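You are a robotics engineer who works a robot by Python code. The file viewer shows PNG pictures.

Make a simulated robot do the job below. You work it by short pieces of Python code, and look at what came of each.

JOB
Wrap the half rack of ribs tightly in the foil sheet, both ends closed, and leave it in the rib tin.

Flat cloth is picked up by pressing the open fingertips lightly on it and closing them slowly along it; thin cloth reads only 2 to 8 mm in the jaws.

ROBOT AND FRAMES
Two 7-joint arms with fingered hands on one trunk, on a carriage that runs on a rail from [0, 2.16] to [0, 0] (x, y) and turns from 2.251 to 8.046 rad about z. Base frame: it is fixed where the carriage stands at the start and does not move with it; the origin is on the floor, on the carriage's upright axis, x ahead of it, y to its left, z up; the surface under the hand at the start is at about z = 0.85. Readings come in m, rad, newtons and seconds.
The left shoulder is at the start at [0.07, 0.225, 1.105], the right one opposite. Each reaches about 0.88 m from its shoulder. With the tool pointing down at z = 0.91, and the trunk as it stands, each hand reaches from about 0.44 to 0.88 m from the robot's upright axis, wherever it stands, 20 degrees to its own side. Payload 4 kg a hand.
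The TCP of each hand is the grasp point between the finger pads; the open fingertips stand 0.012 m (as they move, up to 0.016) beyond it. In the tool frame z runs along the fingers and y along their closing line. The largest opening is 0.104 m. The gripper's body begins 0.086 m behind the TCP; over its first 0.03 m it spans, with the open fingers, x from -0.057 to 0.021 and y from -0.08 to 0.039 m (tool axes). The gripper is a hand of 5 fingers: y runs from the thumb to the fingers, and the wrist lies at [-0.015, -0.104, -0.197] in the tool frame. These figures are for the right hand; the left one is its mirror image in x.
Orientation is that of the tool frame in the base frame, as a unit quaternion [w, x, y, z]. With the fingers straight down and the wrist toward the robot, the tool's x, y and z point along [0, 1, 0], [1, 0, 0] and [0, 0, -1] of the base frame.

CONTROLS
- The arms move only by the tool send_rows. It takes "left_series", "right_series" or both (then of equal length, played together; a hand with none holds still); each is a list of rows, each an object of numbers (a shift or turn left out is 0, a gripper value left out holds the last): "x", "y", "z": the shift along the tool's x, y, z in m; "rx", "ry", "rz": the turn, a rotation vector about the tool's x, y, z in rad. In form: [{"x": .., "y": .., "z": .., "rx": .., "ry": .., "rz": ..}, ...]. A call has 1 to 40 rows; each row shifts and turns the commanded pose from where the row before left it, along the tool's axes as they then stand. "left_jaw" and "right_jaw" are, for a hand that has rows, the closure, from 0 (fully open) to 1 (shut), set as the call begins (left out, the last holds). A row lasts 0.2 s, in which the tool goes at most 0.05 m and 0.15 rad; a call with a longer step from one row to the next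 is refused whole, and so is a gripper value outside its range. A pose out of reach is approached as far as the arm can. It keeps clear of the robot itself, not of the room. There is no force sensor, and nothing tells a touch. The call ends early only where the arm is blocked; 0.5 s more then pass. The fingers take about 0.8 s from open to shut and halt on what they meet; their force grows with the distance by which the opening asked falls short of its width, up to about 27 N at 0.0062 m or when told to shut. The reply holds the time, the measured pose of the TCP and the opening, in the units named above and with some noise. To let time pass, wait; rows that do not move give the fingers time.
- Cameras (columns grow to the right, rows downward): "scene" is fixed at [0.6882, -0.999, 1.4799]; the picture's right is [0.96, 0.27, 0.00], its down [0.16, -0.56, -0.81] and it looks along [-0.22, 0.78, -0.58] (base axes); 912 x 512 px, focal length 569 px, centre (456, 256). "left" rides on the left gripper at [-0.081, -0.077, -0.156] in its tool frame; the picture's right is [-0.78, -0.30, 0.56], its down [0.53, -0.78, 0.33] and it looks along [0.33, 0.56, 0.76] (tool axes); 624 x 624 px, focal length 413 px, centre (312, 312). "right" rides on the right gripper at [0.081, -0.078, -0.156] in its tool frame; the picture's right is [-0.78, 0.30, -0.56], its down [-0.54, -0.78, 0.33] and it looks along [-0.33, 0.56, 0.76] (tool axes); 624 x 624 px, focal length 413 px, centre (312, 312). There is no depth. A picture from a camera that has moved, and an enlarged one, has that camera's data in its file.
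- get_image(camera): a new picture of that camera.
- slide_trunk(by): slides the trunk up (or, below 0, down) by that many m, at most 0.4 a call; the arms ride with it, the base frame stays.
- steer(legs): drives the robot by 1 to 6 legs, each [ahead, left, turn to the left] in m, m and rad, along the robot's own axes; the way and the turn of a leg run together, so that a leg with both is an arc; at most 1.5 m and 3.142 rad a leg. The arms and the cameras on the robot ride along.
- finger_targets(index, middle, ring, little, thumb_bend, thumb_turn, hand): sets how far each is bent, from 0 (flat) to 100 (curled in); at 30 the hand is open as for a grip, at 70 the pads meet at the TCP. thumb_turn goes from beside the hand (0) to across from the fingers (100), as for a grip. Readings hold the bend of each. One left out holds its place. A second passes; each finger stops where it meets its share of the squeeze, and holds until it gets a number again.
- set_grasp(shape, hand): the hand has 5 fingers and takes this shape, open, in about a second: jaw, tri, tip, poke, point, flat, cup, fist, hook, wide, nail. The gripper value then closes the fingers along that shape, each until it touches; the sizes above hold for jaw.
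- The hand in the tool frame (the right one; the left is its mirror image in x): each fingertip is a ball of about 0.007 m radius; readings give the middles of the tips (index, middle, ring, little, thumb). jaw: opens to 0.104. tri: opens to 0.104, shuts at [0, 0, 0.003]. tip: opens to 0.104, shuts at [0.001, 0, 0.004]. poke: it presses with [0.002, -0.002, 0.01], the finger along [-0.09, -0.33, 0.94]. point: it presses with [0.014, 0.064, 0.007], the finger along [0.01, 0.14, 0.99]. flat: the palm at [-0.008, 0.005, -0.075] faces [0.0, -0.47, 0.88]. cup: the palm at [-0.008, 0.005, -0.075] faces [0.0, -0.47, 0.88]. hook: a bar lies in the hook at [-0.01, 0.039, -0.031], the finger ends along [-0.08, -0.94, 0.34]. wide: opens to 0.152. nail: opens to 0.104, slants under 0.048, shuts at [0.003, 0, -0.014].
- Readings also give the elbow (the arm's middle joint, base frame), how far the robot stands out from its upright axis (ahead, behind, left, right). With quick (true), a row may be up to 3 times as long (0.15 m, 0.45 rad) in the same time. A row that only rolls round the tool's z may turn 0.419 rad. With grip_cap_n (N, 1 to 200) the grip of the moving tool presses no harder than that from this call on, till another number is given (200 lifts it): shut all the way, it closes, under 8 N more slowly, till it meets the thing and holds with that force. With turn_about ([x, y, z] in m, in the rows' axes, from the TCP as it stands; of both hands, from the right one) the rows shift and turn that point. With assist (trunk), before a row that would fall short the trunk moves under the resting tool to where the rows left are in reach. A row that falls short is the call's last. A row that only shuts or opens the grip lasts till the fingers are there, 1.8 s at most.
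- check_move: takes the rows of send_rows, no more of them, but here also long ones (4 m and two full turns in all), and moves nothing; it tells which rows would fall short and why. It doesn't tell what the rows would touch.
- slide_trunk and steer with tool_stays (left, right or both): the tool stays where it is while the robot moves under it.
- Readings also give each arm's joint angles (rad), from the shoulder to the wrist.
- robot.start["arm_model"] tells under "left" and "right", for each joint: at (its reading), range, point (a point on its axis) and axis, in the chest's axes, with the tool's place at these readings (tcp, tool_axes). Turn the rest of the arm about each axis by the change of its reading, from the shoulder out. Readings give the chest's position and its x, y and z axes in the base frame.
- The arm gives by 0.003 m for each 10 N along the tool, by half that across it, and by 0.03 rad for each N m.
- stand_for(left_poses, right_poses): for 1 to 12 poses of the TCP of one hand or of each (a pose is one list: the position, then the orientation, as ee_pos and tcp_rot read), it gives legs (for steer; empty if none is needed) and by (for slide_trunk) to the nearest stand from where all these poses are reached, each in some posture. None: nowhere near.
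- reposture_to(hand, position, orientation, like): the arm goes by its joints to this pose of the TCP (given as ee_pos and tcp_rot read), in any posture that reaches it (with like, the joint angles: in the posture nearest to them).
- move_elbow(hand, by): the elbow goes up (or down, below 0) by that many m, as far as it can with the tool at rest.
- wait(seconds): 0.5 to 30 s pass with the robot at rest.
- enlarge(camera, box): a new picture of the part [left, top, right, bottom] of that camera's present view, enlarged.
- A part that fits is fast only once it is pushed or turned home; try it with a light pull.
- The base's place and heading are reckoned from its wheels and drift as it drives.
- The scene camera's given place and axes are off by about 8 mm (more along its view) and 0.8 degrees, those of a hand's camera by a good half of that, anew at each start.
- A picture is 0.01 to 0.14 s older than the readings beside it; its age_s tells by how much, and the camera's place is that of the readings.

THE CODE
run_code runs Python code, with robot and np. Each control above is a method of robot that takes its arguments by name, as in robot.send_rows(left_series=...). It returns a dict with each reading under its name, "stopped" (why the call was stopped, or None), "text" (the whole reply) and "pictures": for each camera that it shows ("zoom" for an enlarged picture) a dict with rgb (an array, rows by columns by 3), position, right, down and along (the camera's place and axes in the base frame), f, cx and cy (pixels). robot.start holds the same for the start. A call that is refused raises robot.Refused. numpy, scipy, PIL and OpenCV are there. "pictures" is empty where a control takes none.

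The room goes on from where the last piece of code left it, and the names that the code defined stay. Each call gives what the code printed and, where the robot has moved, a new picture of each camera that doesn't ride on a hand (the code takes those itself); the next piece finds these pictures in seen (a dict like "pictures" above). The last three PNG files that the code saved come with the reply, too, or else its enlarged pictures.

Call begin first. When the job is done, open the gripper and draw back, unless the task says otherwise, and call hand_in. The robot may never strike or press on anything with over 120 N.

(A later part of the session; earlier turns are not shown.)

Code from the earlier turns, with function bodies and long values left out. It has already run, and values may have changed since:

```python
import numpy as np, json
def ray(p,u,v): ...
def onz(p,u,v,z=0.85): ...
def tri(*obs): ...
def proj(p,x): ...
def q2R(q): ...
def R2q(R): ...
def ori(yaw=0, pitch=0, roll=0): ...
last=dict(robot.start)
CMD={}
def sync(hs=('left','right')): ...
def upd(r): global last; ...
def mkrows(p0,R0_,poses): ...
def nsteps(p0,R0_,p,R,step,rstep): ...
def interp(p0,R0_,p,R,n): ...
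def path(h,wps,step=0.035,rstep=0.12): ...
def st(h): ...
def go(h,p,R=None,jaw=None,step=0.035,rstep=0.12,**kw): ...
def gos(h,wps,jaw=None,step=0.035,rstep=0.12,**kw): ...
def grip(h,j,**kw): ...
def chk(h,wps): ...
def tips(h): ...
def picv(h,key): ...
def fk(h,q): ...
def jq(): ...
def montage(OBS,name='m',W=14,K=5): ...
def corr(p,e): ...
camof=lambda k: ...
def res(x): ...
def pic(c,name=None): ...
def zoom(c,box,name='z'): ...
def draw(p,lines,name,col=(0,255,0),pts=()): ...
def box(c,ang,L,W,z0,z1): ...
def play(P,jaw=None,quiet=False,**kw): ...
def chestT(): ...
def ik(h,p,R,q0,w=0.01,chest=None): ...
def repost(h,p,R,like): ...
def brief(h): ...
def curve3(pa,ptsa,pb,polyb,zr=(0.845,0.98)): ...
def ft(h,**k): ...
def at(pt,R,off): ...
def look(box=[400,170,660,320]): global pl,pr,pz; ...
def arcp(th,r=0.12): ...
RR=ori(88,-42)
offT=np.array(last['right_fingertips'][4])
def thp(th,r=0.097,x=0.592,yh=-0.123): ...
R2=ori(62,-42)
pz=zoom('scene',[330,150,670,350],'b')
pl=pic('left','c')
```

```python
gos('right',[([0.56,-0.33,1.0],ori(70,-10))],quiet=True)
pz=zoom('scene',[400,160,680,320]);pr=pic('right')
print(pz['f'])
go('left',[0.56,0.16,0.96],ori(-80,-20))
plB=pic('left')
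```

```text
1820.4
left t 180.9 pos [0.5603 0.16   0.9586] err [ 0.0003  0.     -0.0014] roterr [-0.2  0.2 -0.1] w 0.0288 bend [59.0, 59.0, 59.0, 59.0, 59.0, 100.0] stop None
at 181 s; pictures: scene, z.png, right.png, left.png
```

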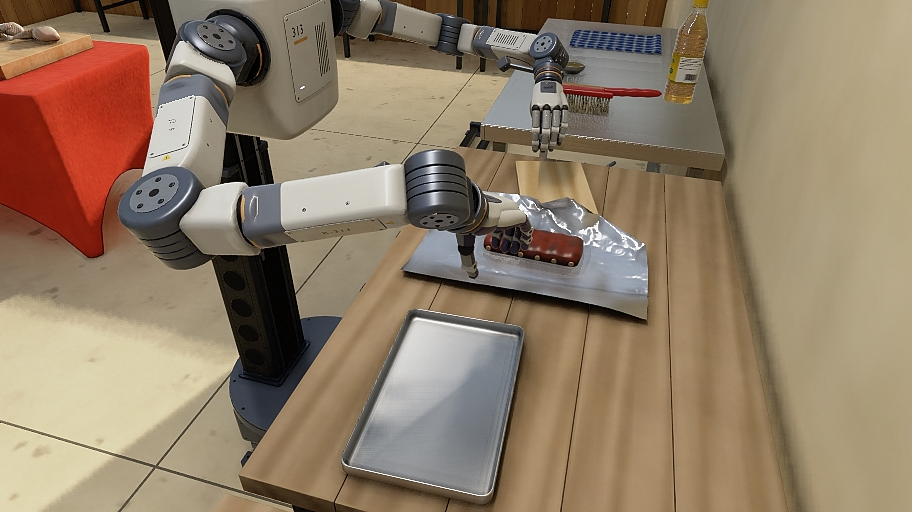

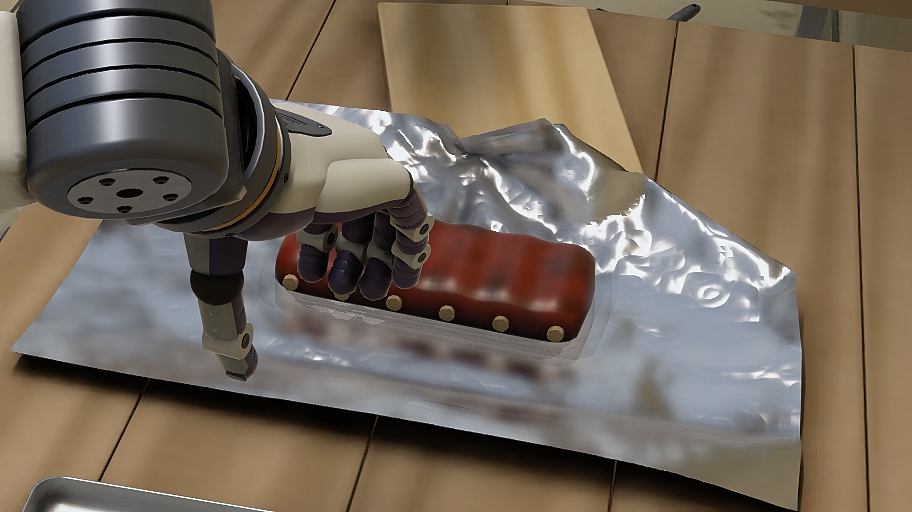

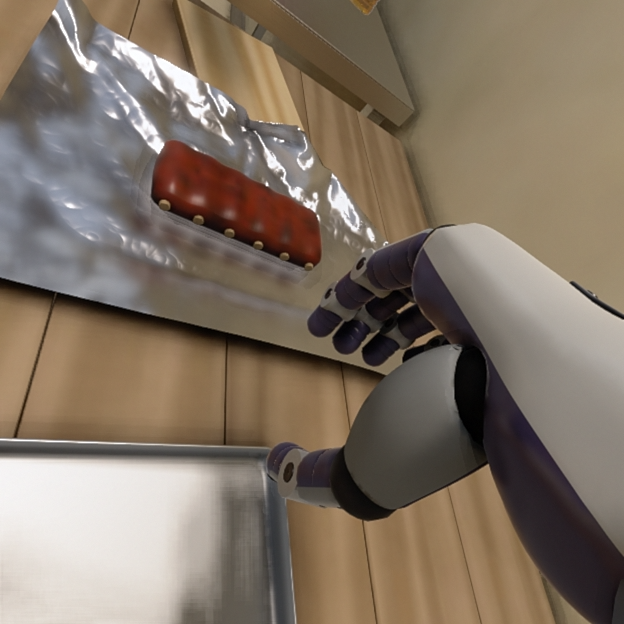

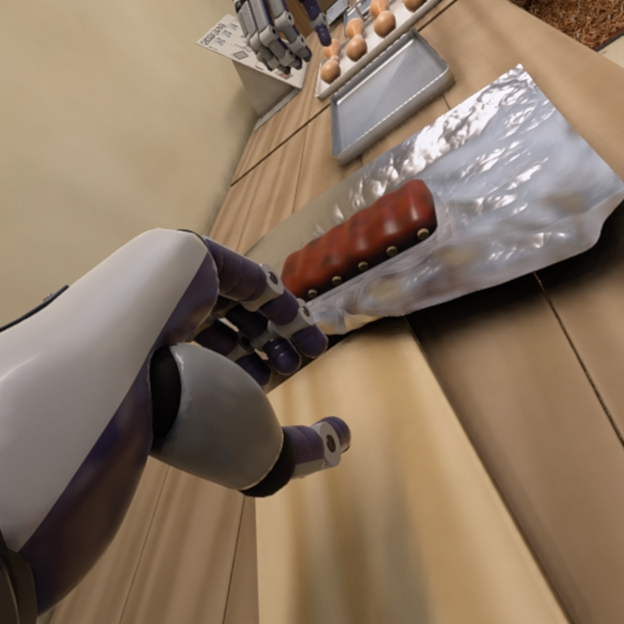

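```python
curve3(plB,[(597,240),(535,272),(470,293),(406,315),(380,318),(345,334)],pr,[(60,0),(98,24),(150,52),(200,81),(243,108),(249,120),(295,125),(305,132),(325,167),(385,240)],(0.85,0.93))
print(tri((pz,545,119),(pr,297,125)),tri((pz,796,272),(pr,388,243)))
print(tri((plB,423,234),(pr,0,0)) if 0 else onz(plB,423,234,0.868),onz(plB,312,293,0.868))
print(tri((pz,10,350),(plB,520,64)))
```

```text
(597, 240) [0.425  0.0688 0.8795] 0.2
(535, 272) [0.4599 0.0712 0.879 ] 0.3
(470, 293) [0.4983 0.0678 0.8825] 0.1
(406, 315) [0.543  0.0636 0.885 ] 0.2
(380, 318) [0.5623 0.0574 0.8875] 0.0
(345, 334) [0.5969 0.0514 0.883 ] 0.1
(array([0.6454, 0.0384, 0.9122]), [0.0007, 0.0007]) (array([ 0.8054, -0.0483,  0.8829]), [0.0006, 0.0006])
[ 0.5233 -0.0392  0.868 ] [ 0.649  -0.0447  0.868 ]
(array([ 0.3827, -0.2302,  0.866 ]), [0.0, 0.0])
at 181 s; pictures: none, as the robot has not moved
```

```python
go('right',[0.50,-0.36,1.02],ori(65,0),quiet=True)
grip('left',0.5);offTL=np.array(last['left_fingertips'][4]);print(offTL)
RLt=ori(-92,-40)
gos('left',[at([0.515,0.11,0.905],RLt,offTL),at([0.515,0.095,0.872],RLt,offTL)],step=0.025,quiet=True)
gos('left',[at([0.515,0.04,0.868],RLt,offTL)],step=0.012);print(tips('left'))
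pl=pic('left','a')
gos('left',[at([0.515,0.032,0.882],RLt,offTL),at([0.60,0.022,0.884],RLt,offTL)],step=0.012)
look([400,140,680,320])
```

```text
left t 182.8 pos [0.5608 0.1603 0.9583] err [ 0.0008  0.0003 -0.0017] roterr [ 0.1  0.2 -0.1] w 0.0513 bend [50.0, 50.0, 50.0, 50.0, 51.0, 100.0] stop None
[-0.0002 -0.0338  0.0021]
left t 186.0 pos [0.5136 0.0171 0.889 ] err [-0.0007  0.0016 -0.0023] roterr [-0.   0.1  0.4] w 0.0513 bend [50.0, 50.0, 50.0, 50.0, 51.0, 100.0] stop None
[[ 0.5067 -0.0108  0.9065]
 [ 0.5233 -0.0109  0.9072]
 [ 0.5398 -0.0098  0.9112]
 [ 0.5555 -0.0048  0.9222]
 [ 0.5145  0.0416  0.8657]]
left t 188.6 pos [ 0.5997 -0.0004  0.9054] err [ 0.0004  0.0021 -0.0019] roterr [-0.   0.   0.3] w 0.0513 bend [50.0, 50.0, 50.0, 50.0, 51.0, 100.0] stop None
at 189 s; pictures: scene, left.png, right.png, z.png
```

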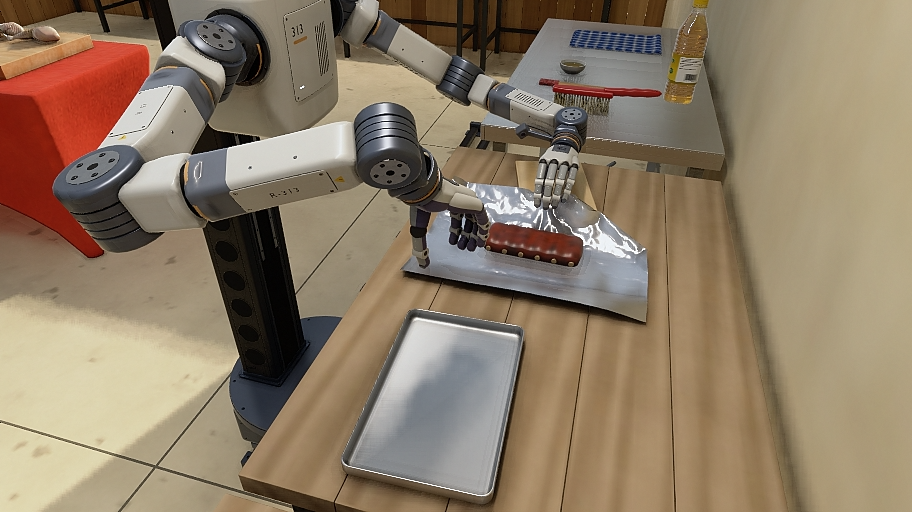

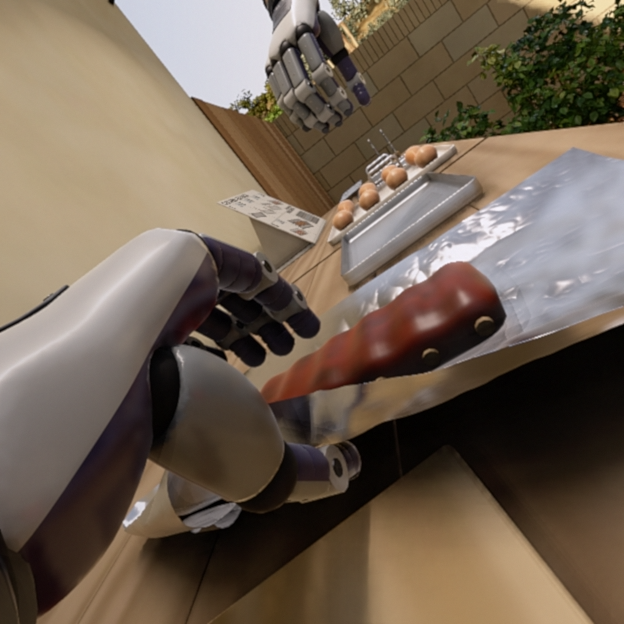

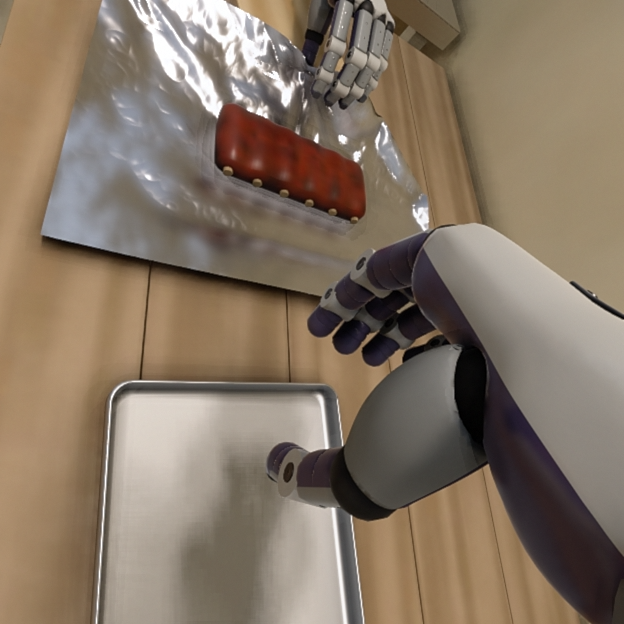

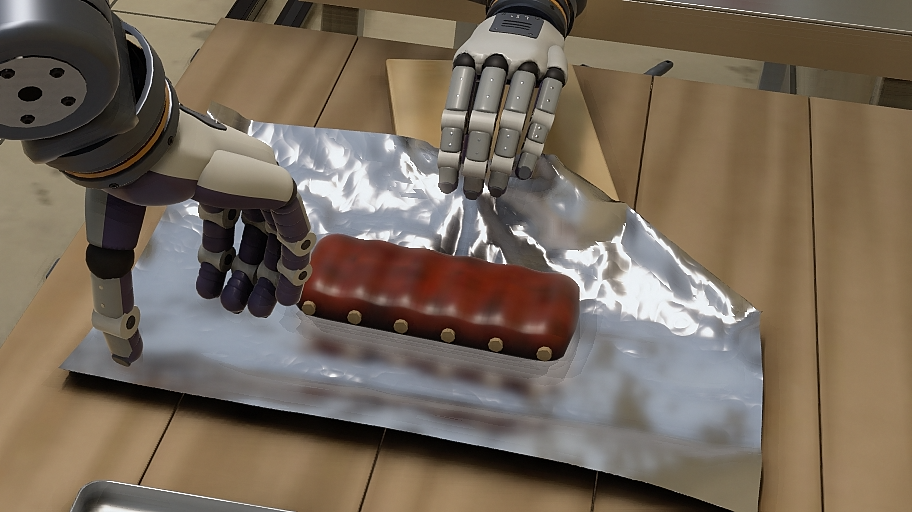

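```python
gos('left',[at([0.60,0.012,0.895],RLt,offTL),at([0.60,-0.004,0.910],ori(-92,-36),offTL)],step=0.01)
pl=pic('left','a')
gos('left',[at([0.60,-0.03,0.918],ori(-92,-25),offTL)],step=0.01)
pl=pic('left','b');pz=zoom('scene',[400,140,680,320]);pr=pic('right')
```

```text
left t 190.1 pos [ 0.5998 -0.029   0.9287] err [ 0.0005  0.0011 -0.0029] roterr [-0.3 -0.   0.2] w 0.0513 bend [50.0, 50.0, 50.0, 50.0, 51.0, 100.0] stop None
left t 191.3 pos [ 0.5994 -0.0596  0.9312] err [ 0.0002  0.0001 -0.003 ] roterr [-0.1 -0.1  0.2] w 0.0513 bend [50.0, 50.0, 50.0, 50.0, 51.0, 100.0] stop None
at 191 s; pictures: scene, b.png, z.png, right.png
```

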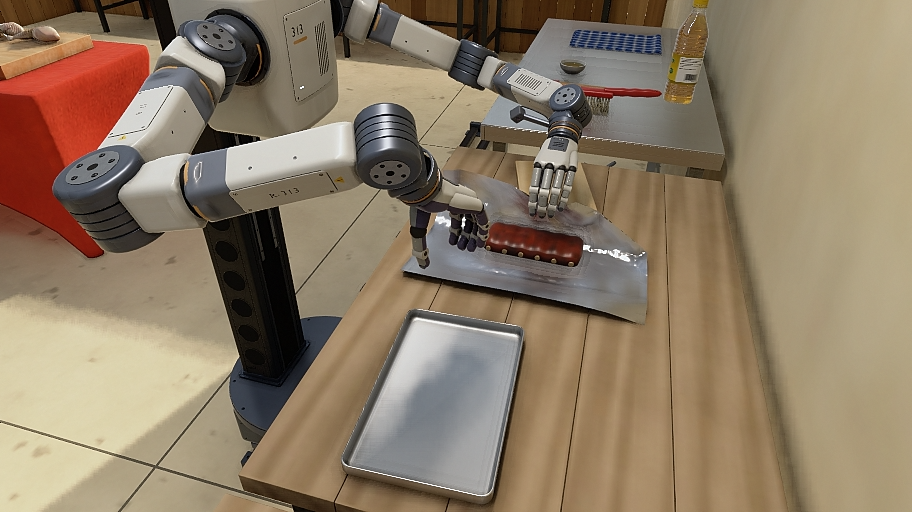

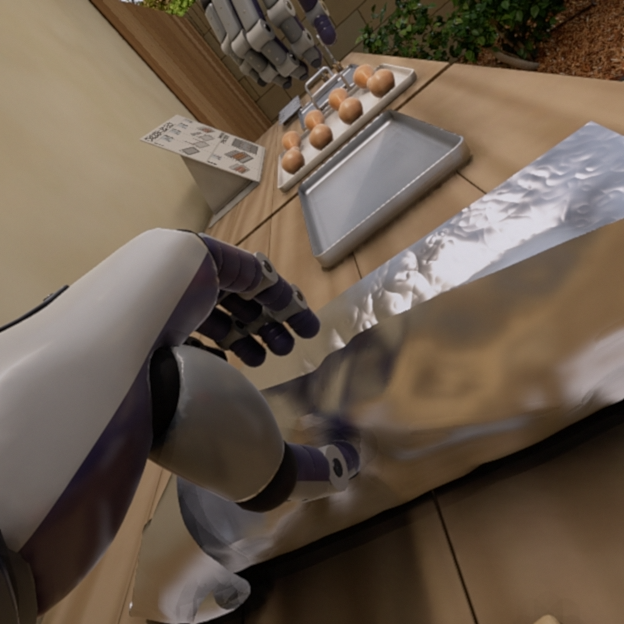

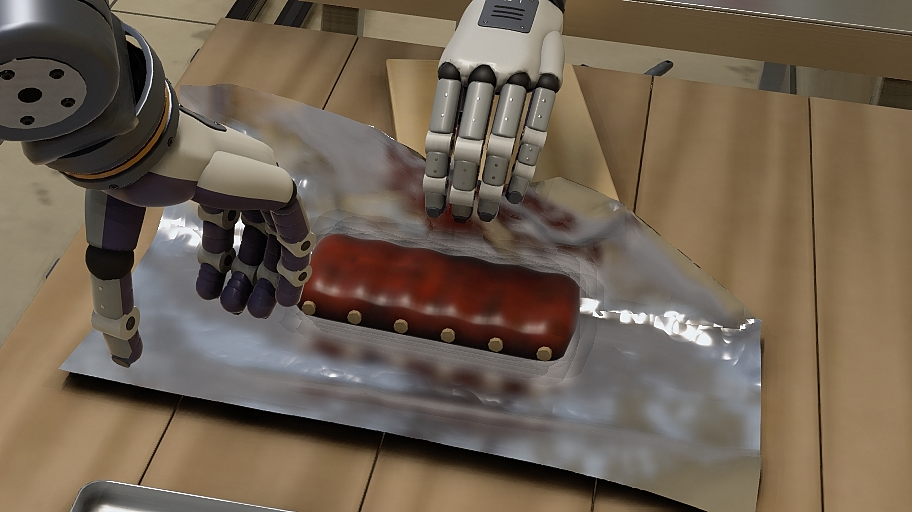

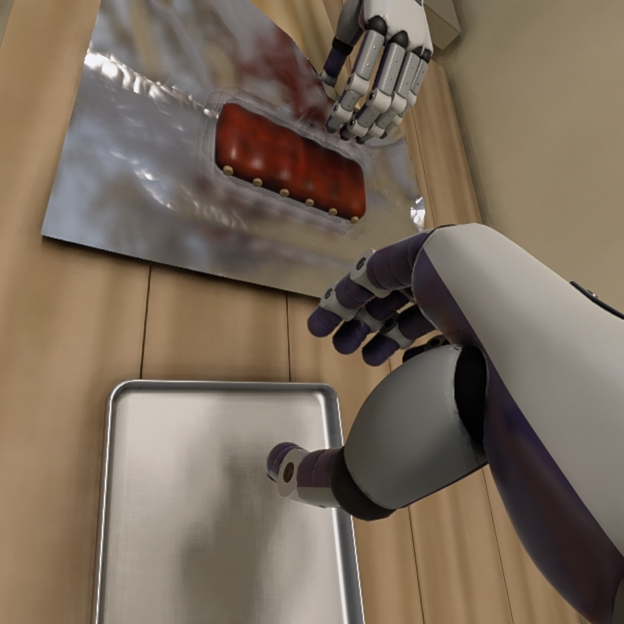

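```python
gos('left',[at([0.60,-0.05,0.920],ori(-92,-25),offTL),at([0.60,-0.068,0.912],ori(-92,-25),offTL),at([0.60,-0.074,0.901],ori(-92,-25),offTL)],step=0.008);print(tips('left'))
look([400,140,680,320])
```

```text
left t 193.4 pos [ 0.5981 -0.103   0.9143] err [-0.0011  0.0007 -0.0029] roterr [-0.1 -0.1  0.3] w 0.0513 bend [50.0, 50.0, 50.0, 50.0, 51.0, 100.0] stop None
[[ 0.5911 -0.1344  0.9239]
 [ 0.6077 -0.1347  0.9248]
 [ 0.6241 -0.1348  0.929 ]
 [ 0.6398 -0.1328  0.9409]
 [ 0.5991 -0.0733  0.8981]]
at 194 s; pictures: scene, left.png, right.png, z.png
```

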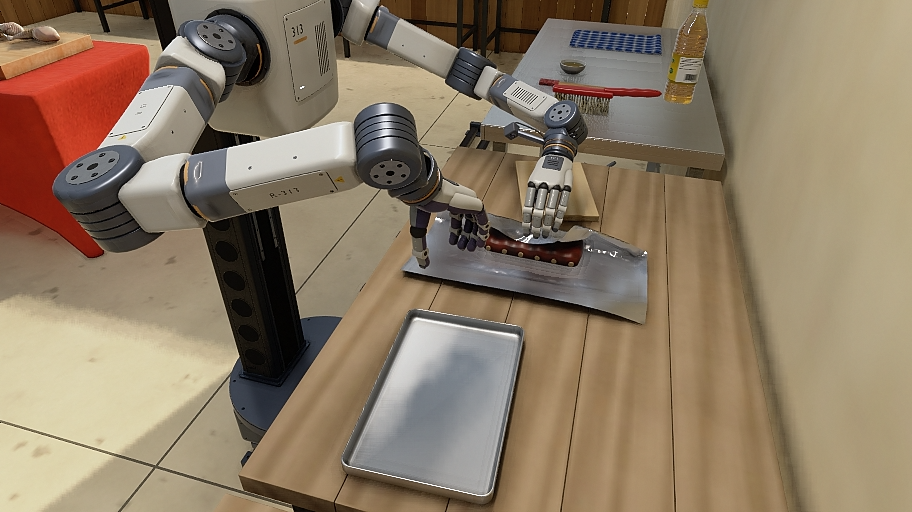

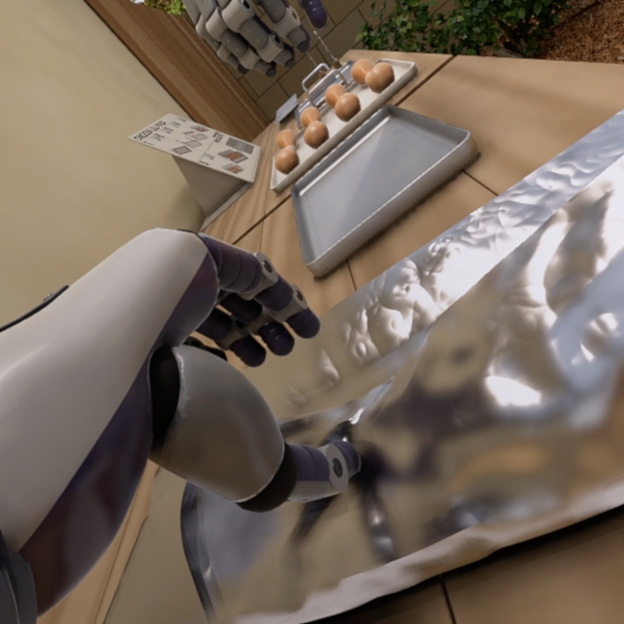

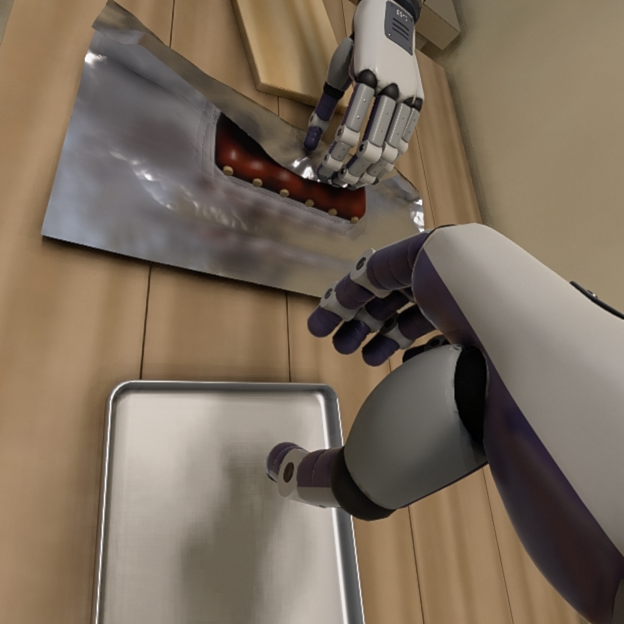

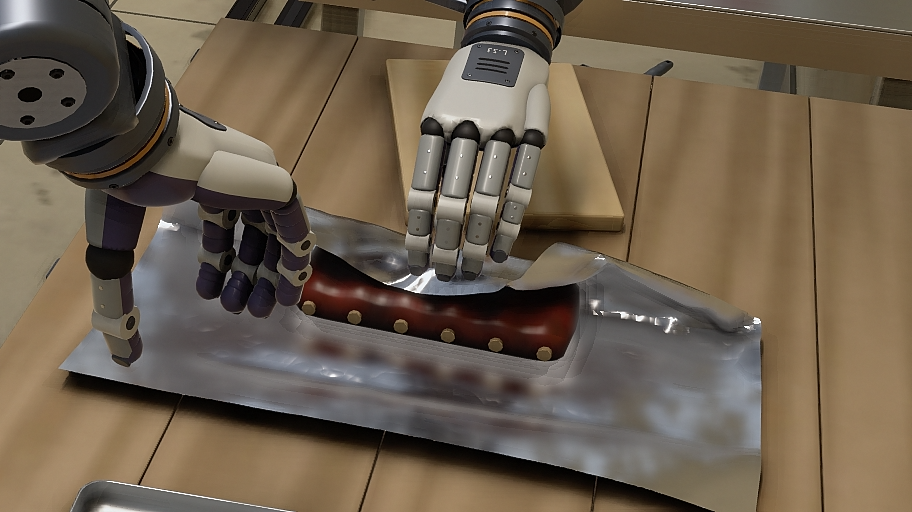

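```python
curve3(pr,[(107,2),(150,33),(185,72),(217,108),(250,135),(280,164)],pl,[(340,420),(385,384),(430,330),(470,290),(515,250),(560,210),(612,185),(624,170)],(0.87,0.99))
curve3(pz,[(320,248),(345,262),(385,285),(440,295)],pl,[(280,425),(340,410),(385,384),(430,330),(470,290),(515,250),(560,210),(612,185),(624,170)],(0.87,0.99))
upd(robot.set_grasp(shape='poke',hand='right'));print(last['right_fingertips'],last['right_bend'])
```

```text
(107, 2) [ 0.3981 -0.1122  0.9675] 310.3
(150, 33) [ 0.428  -0.09    0.9445] 158.4
(185, 72) [ 0.4591 -0.0918  0.928 ] 2.5
(217, 108) [ 0.49   -0.1035  0.918 ] 0.9
(250, 135) [ 0.5258 -0.1066  0.9075] 0.2
(280, 164) [ 0.5663 -0.1098  0.891 ] 0.6
(320, 248) [ 0.522  -0.1086  0.907 ] 0.3
(345, 262) [ 0.5395 -0.1106  0.9005] 0.2
(385, 285) [ 0.5674 -0.112   0.8885] 0.1
(440, 295) [ 0.6038 -0.111   0.887 ] 0.2
[[0.0021, 0.0007, 0.0029], [-0.0092, -0.0023, -0.0423], [-0.0247, -0.0067, -0.0502], [-0.0386, -0.0097, -0.0559], [0.0137, -0.0006, -0.0352]] [70.0, 90.0, 92.0, 92.0, 100.0, 90.0]
at 195 s; pictures: scene
```

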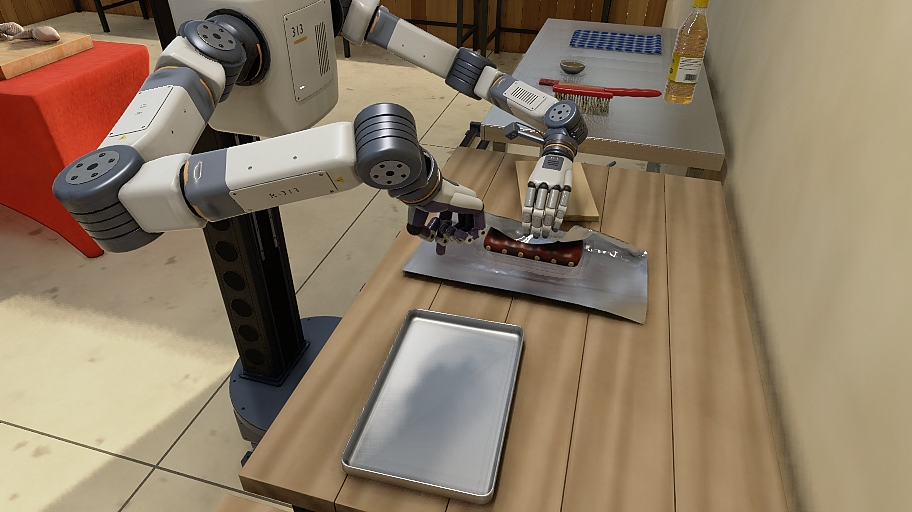

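```python
offP=np.array([0.002,0.0,0.003]);RP=ori(55,-22)
wps=[at([0.50,-0.16,1.0],RP,offP),at([0.53,-0.08,0.95],RP,offP),at([0.533,-0.081,0.897],RP,offP)]
r=chk('right',wps)
gos('right',wps[:2],quiet=True)
go('right',*wps[2],step=0.01,quiet=True);brief('right')
for z in [0.893,0.890]:
    go('right',*at([0.533,-0.081,z],RP,offP),quiet=True);brief('right')
look([400,140,680,320])
```

```text
every row is in reach
right fingertips at the last pose, as now bent (base frame): [[0.533, -0.082, 0.897], [0.53, -0.105, 0.937], [0.539, -0.119, 0.943], [0.548, -0.13, 0.948], [0.515, -0.088, 0.933]]
cmd [ 0.534  -0.0831  0.8998] err [ 0.0006 -0.0016 -0.0014] rot [-0.1  0.2  0. ] w 0.0 tipz [0.8961 0.9412 0.9478 0.9522 0.9354] [71.0, 93.0, 95.0, 96.0, 100.0, 100.0]
cmd [ 0.534  -0.0831  0.8958] err [-0.0011 -0.001  -0.0008] rot [-0.1  0.2  0. ] w 0.0 tipz [0.8927 0.9378 0.9444 0.9488 0.932 ] [71.0, 93.0, 95.0, 96.0, 100.0, 100.0]
cmd [ 0.534  -0.0831  0.8928] err [-0.001  -0.0017  0.0018] rot [-0.2  0.  -0. ] w 0.0 tipz [0.8923 0.9374 0.944  0.9484 0.9315] [71.0, 93.0, 95.0, 96.0, 100.0, 100.0]
at 202 s; pictures: scene, left.png, right.png, z.png
```

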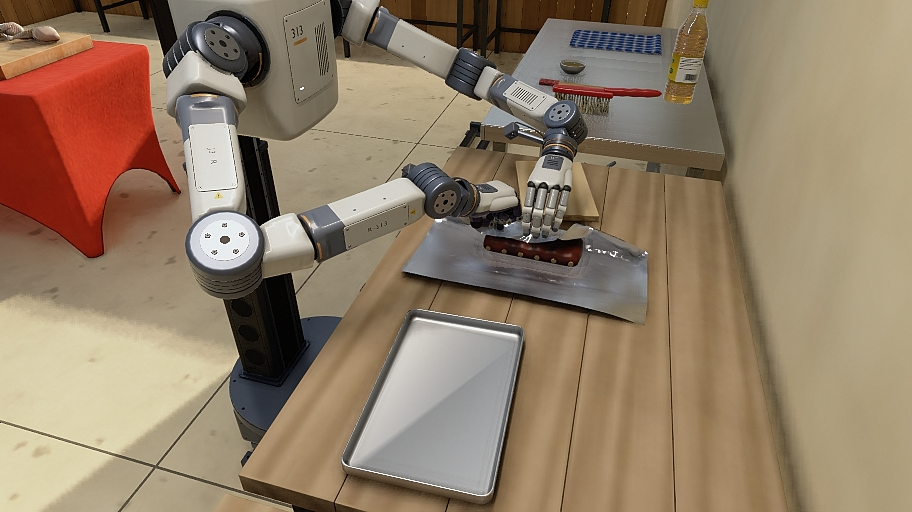

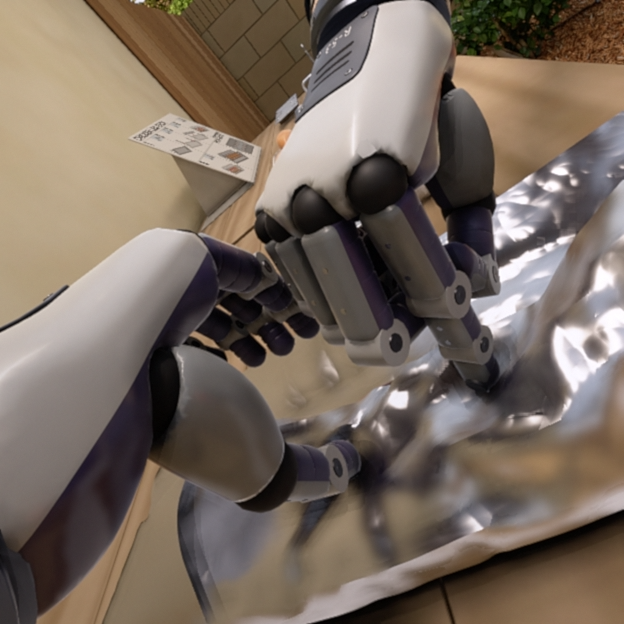

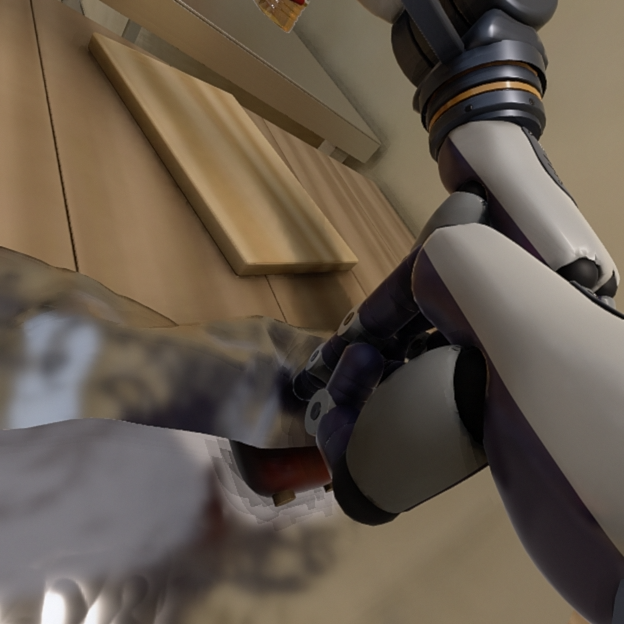

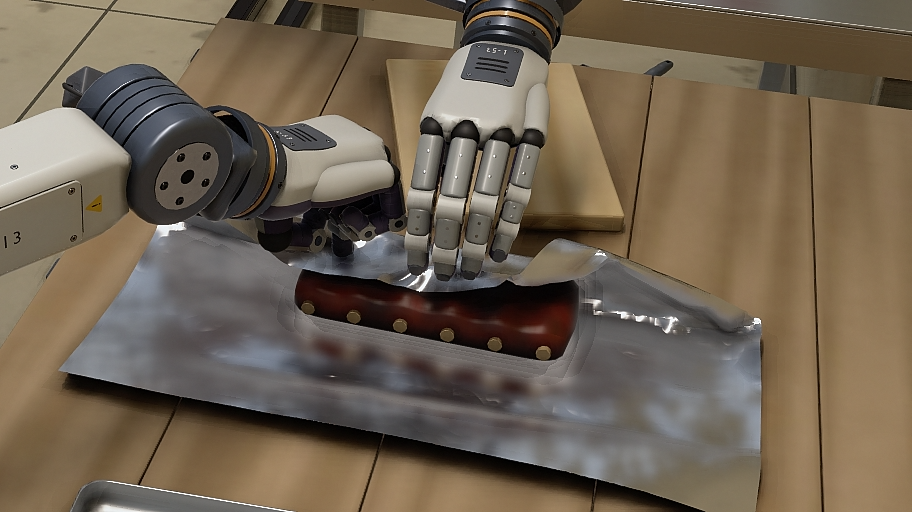

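```python
go('left',*at([0.605,-0.06,0.94],ori(-92,-25),offTL),step=0.015)
pl=pic('left','a')
go('left',[0.74,0.06,0.97],ori(-50,-20))
plB=pic('left','b');pz=zoom('scene',[480,170,680,300])
```

```text
left t 206.6 pos [ 0.6036 -0.0892  0.9548] err [-0.0006  0.0005 -0.0014] roterr [-0.1  0.   0.4] w 0.0513 bend [50.0, 50.0, 50.0, 50.0, 51.0, 100.0] stop None
left t 209.1 pos [0.7412 0.0608 0.968 ] err [ 0.0012  0.0008 -0.002 ] roterr [-0.4  0.1  0.4] w 0.0513 bend [50.0, 50.0, 50.0, 50.0, 51.0, 100.0] stop None
at 210 s; pictures: scene, a.png, b.png, z.png
```

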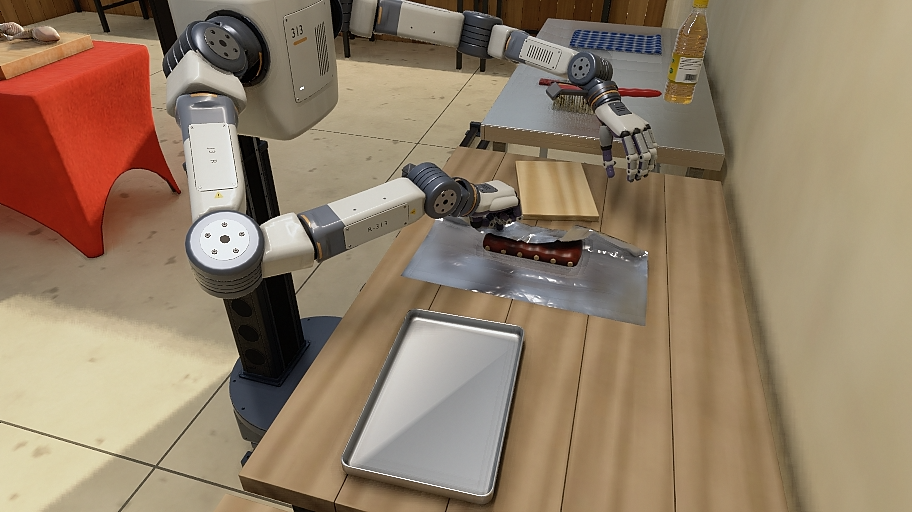

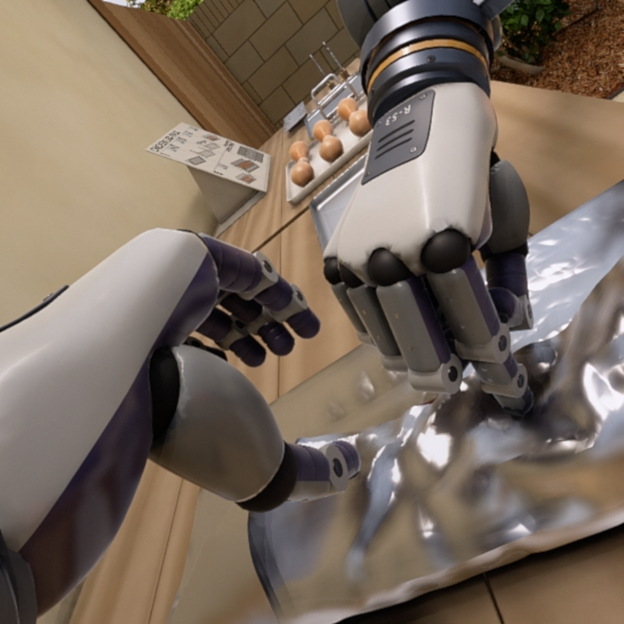

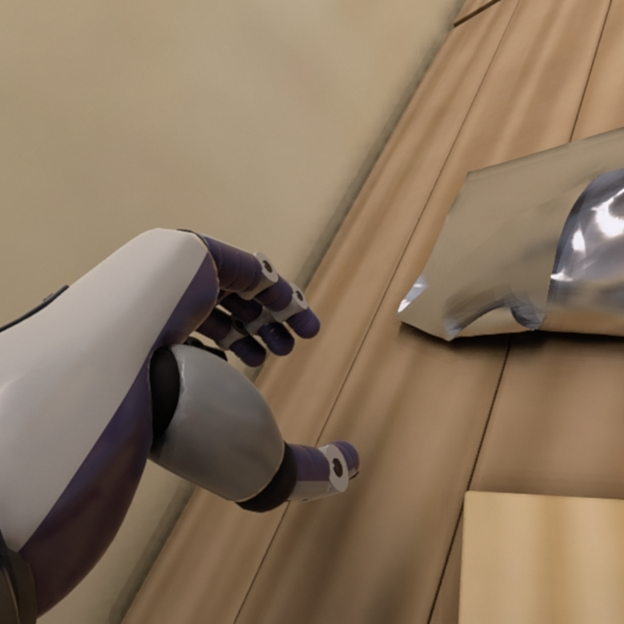

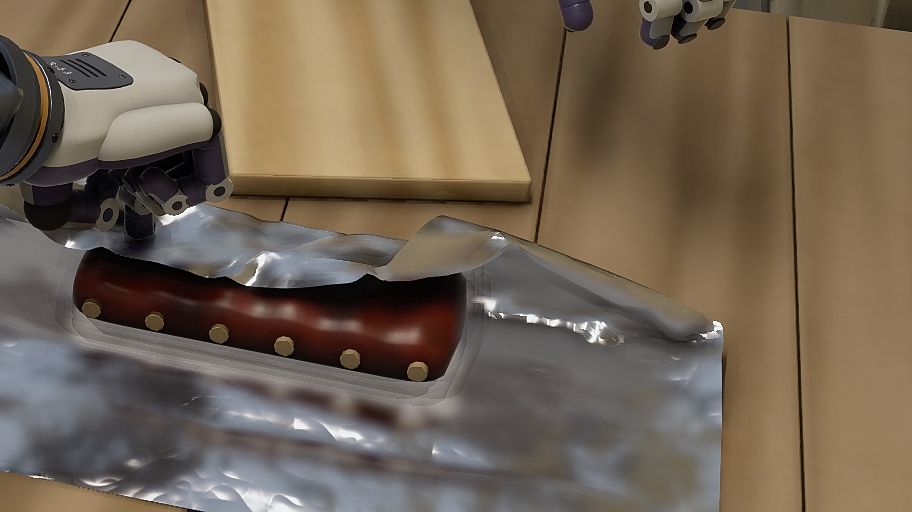

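```python
def tryg(h,p,R,**k):
    r=robot.check_move(**{h+'_series':mkrows(*CMD[h],[(np.array(p,float),R)])})
    if 'every row is in reach' in r['text']: return go(h,p,R,**k)
    print(r['text'][:400])
tryg('left',[0.74,0.02,0.915],ori(-66,-30))
plC=pic('left','a');zC=zoom('left',[330,170,624,464],'b')
tryg('left',[0.73,-0.03,1.0],ori(-66,0))
plD=pic('left','c')
```

```text
left t 211.5 pos [0.74   0.0216 0.9131] err [ 0.      0.0016 -0.0019] roterr [-0.   0.2  0.3] w 0.0513 bend [50.0, 50.0, 50.0, 50.0, 51.0, 100.0] stop None
left t 213.6 pos [ 0.7304 -0.0281  0.9971] err [ 0.0004  0.0019 -0.0029] roterr [0.2 0.2 0.1] w 0.0513 bend [50.0, 50.0, 50.0, 50.0, 51.0, 100.0] stop None
at 214 s; pictures: scene, a.png, b.png, c.png
```

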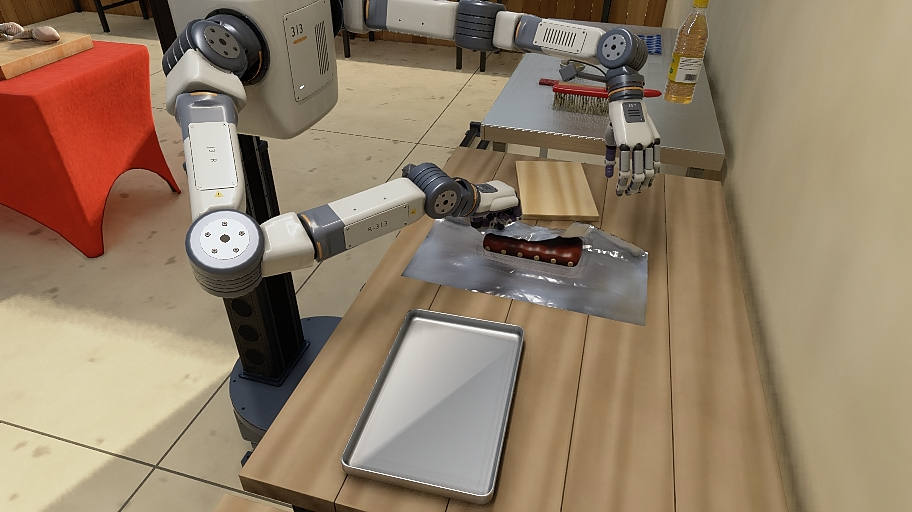

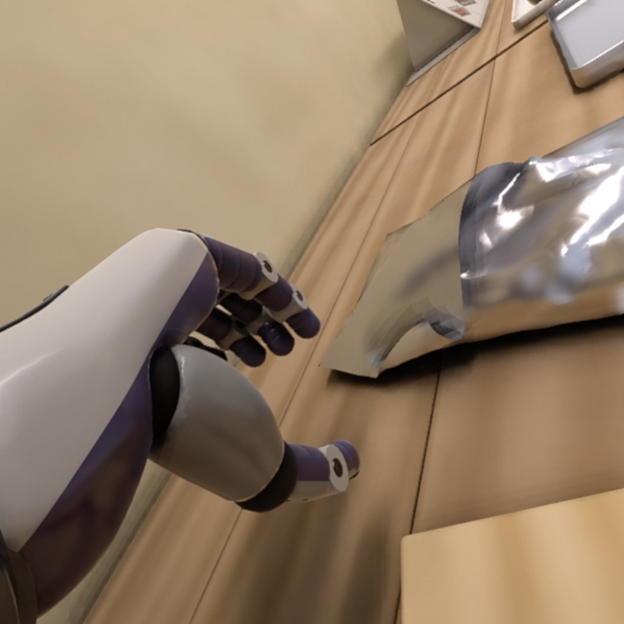

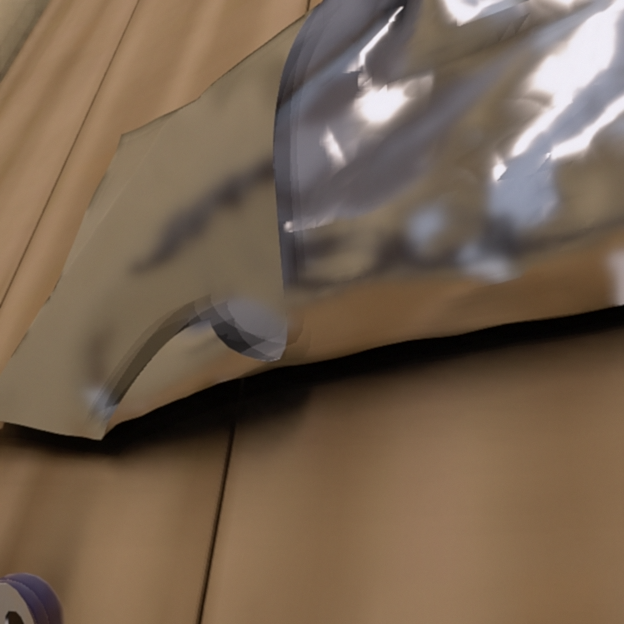

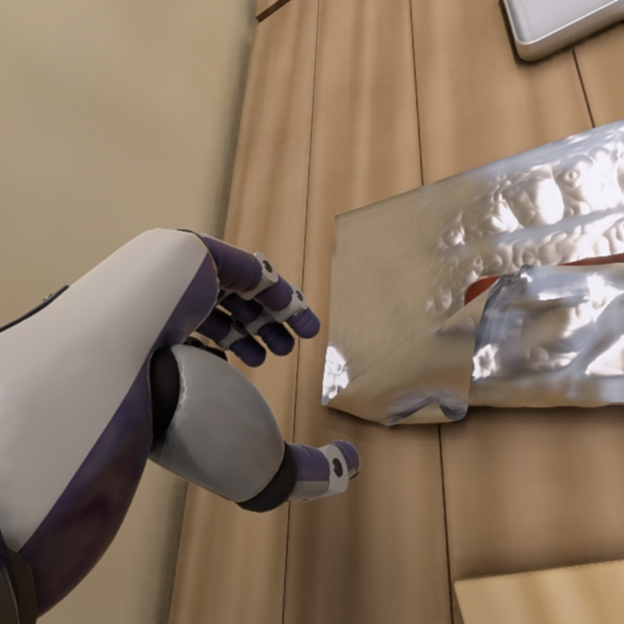

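```python
curve3(plD,[(500,278),(483,310),(476,345),(470,385),(466,417)],plC,[(490,168),(473,180),(462,210),(459,250),(463,300),(464,338)],(0.85,0.97))
print(tri((plD,466,417),(plC,464,338)),tri((plD,388,425),(plC,378,377)),tri((plD,322,403),(plC,320,366)))
print(tri((plD,500,278),(pz,440,216)),tri((plD,528,266),(pz,378,270)))
print('bottom edge',[onz(plD,*uv,0.865) for uv in [(480,406),(550,407),(620,406)]])
print('fr',tri((plD,336,216),(plC,387,235)))
zD=zoom('left',[310,230,560,480],'a')
```

```text
(500, 278) [ 0.6571 -0.102   0.92  ] 12.8
(483, 310) [ 0.667  -0.0815  0.927 ] 0.0
(476, 345) [ 0.6738 -0.0636  0.922 ] 0.1
(470, 385) [ 0.6851 -0.0468  0.898 ] 0.1
(466, 417) [ 0.6956 -0.0317  0.873 ] 0.9
(array([ 0.6954, -0.0318,  0.8731]), [0.0002, 0.0002]) (array([ 0.7559, -0.0294,  0.8624]), [0.0007, 0.0007]) (array([ 0.8112, -0.0485,  0.8672]), [0.0, 0.0])
(array([ 0.6643, -0.0966,  0.9308]), [0.0087, 0.0087]) (array([ 0.6462, -0.1118,  0.9074]), [0.0031, 0.0031])
bottom edge [array([ 0.6881, -0.0396,  0.865 ]), array([ 0.6478, -0.0368,  0.865 ]), array([ 0.6135, -0.0355,  0.865 ])]
fr (array([ 0.8124, -0.2403,  0.8523]), [0.0011, 0.0011])
at 214 s; pictures: a.png
```

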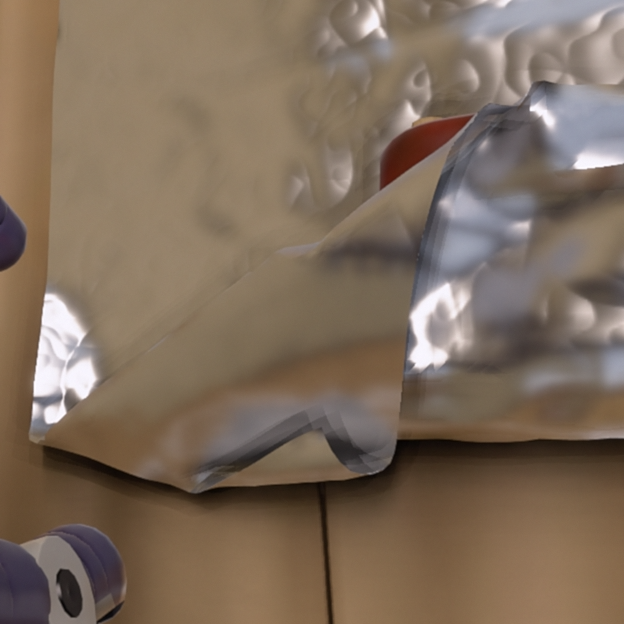

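```python
go('left',[0.68,-0.03,1.0],ori(-50,-20),quiet=True)
ft('left',index=3,middle=3,ring=3,little=3,thumb_bend=50,thumb_turn=100)
upd(robot.wait(seconds=1));print(last['left_bend'],last['left_fingertips'])
offTL=np.array(last['left_fingertips'][4])
R3=ori(-45,-38)
wps=[at([0.645,-0.048,0.94],R3,offTL),at([0.657,-0.058,0.907],R3,offTL),at([0.69,-0.066,0.905],R3,offTL),at([0.73,-0.10,0.93],R3,offTL),at([0.76,-0.10,0.865],R3,offTL)]
r=chk('left',wps)
go('left',*wps[0],quiet=True);go('left',*wps[1],step=0.012);print(tips('left'))
pl=pic('left');pz=zoom('scene',[480,170,680,300])
```

```text
{'index': 3, 'middle': 3, 'ring': 3, 'little': 3, 'thumb_bend': 50, 'thumb_turn': 100} [42.0, 42.0, 42.0, 44.0, 48.0, 100.0] [[-0.007, 0.043, 0.0038], [0.0102, 0.0422, 0.0049], [0.0277, 0.0443, -0.0002], [0.0443, 0.0452, -0.0149], [-0.0002, -0.0338, 0.0021]]
[35.0, 34.0, 34.0, 34.0, 46.0, 100.0] [[-0.0075, 0.0539, 0.0034], [0.0103, 0.0537, 0.0046], [0.0297, 0.0543, -0.0011], [0.0459, 0.055, -0.0179], [-0.0002, -0.0338, 0.0021]]
every row is in reach
left fingertips at the last pose, as now bent (base frame): [[0.803, -0.154, 0.916], [0.817, -0.142, 0.915], [0.828, -0.126, 0.92], [0.833, -0.107, 0.935], [0.76, -0.099, 0.862]]
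left t 221.0 pos [ 0.6753 -0.0733  0.9262] err [ 0.0002  0.0025 -0.0033] roterr [-0.3  0.   0.4] w 0.1008 bend [16.0, 18.0, 16.0, 28.0, 39.0, 99.0] stop None
[[ 0.7075 -0.1205  0.9822]
 [ 0.726  -0.109   0.9776]
 [ 0.7359 -0.0911  0.9846]
 [ 0.7326 -0.0634  0.9793]
 [ 0.6566 -0.0561  0.9027]]
at 221 s; pictures: scene, left.png, z.png
```

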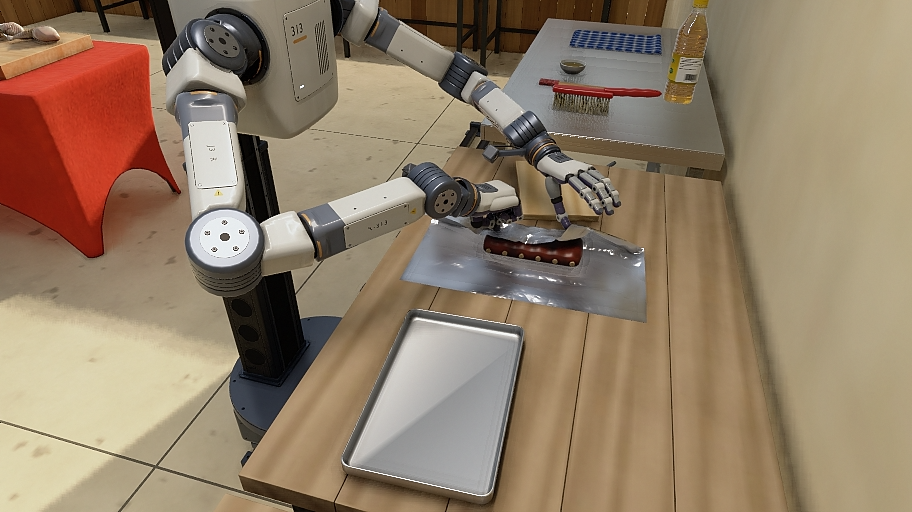

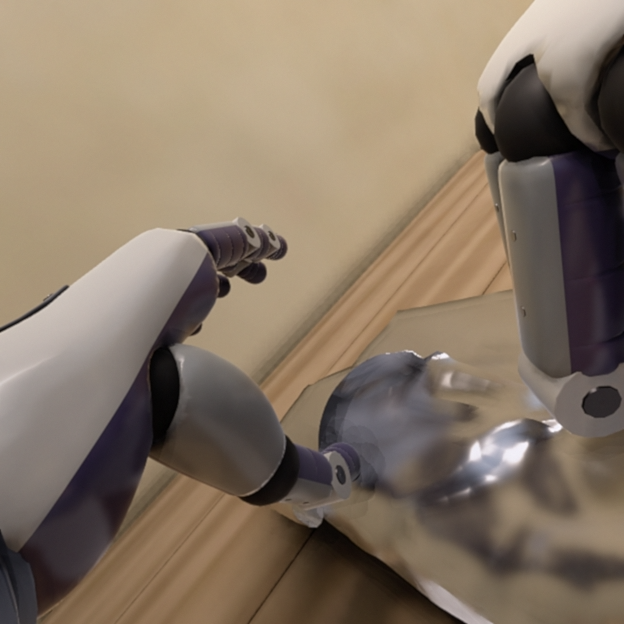

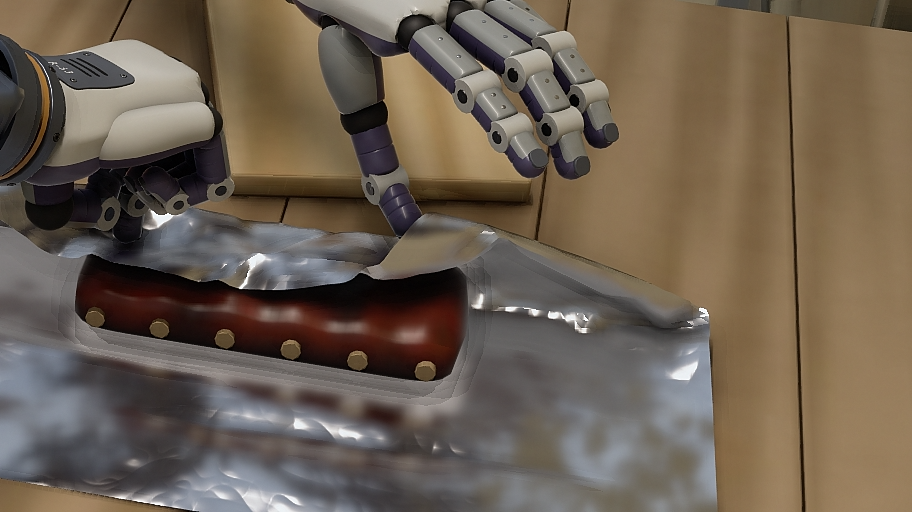

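```python
brief('right');print(tips('right'));print(pl['position']);jq();print(last['text'][-500:])
```

```text
cmd [ 0.534  -0.0831  0.8928] err [-0.0012 -0.0017  0.0027] rot [-0.2  0.  -0. ] w 0.0 tipz [0.8921 0.9383 0.9449 0.9493 0.9324] [74.0, 93.0, 95.0, 96.0, 100.0, 100.0]
[[ 0.5259 -0.0878  0.8921]
 [ 0.5282 -0.1072  0.9383]
 [ 0.5374 -0.1214  0.9449]
 [ 0.5449 -0.1319  0.9493]
 [ 0.517  -0.0965  0.9324]]
[ 0.5049 -0.017   1.0012]
left [0.988, 0.38, -1.253, 1.421, 0.443, -0.297, 0.604] elbow [0.3438, 0.3341, 1.0288]
right [0.723, 0.86, -1.005, 1.92, 1.148, -0.59, -0.124] elbow [0.2318, -0.4712, 1.0331]
chest [-0.001, -0.0002, 1.2017] [-0.0005, -0.0031, -0.006]
0248, -0.0066, -0.0561], [-0.0369, -0.0089, -0.0618], [0.0062, -0.0033, -0.0412]]
right_joint angles: [0.723, 0.86, -1.005, 1.92, 1.148, -0.59, -0.124]
right_elbow: [0.2318, -0.4712, 1.0331]
left joints allow a turn about the tool's z of: [5.236, -1.222]
trunk travel left (down, up): [-0.696, 0.244]
robot x, y, heading: [-0.0005, -0.0031, -0.006]
stands out: [0.747, 0.228, 2.38, 0.55]
chest position: [-0.001, -0.0002, 1.2017]
chest axes: [[1.0, 0.0, 0.0005], [0.0, 1.0, 0.0], [-0.0005, 0.0, 1.0]]
at 221 s; pictures: none, as the robot has not moved
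```

```python
offTL=np.array(last['left_fingertips'][4]);print(offTL)
gos('left',[at([0.672,-0.064,0.908],ori(-48,-38),offTL),at([0.692,-0.066,0.907],ori(-50,-38),offTL)],step=0.008)
pl=pic('left','a')
gos('left',[at([0.708,-0.068,0.922],ori(-55,-38),offTL)],step=0.008)
pl=pic('left','b');pz=zoom('scene',[480,150,700,300])
```

```text
[-0.0013 -0.0345  0.0027]
left t 222.9 pos [ 0.7075 -0.0834  0.9303] err [-0.0019  0.0013 -0.0001] roterr [-0.4  0.1  0.2] w 0.1268 bend [6.0, 12.0, 13.0, 28.0, 11.0, 100.0] stop None
left t 224.6 pos [ 0.7226 -0.0865  0.9443] err [-0.0011  0.0017 -0.0011] roterr [ 0.1  0.2 -0. ] w 0.132 bend [3.0, 12.0, 13.0, 28.0, 33.0, 100.0] stop None
at 225 s; pictures: scene, a.png, b.png, z.png
```

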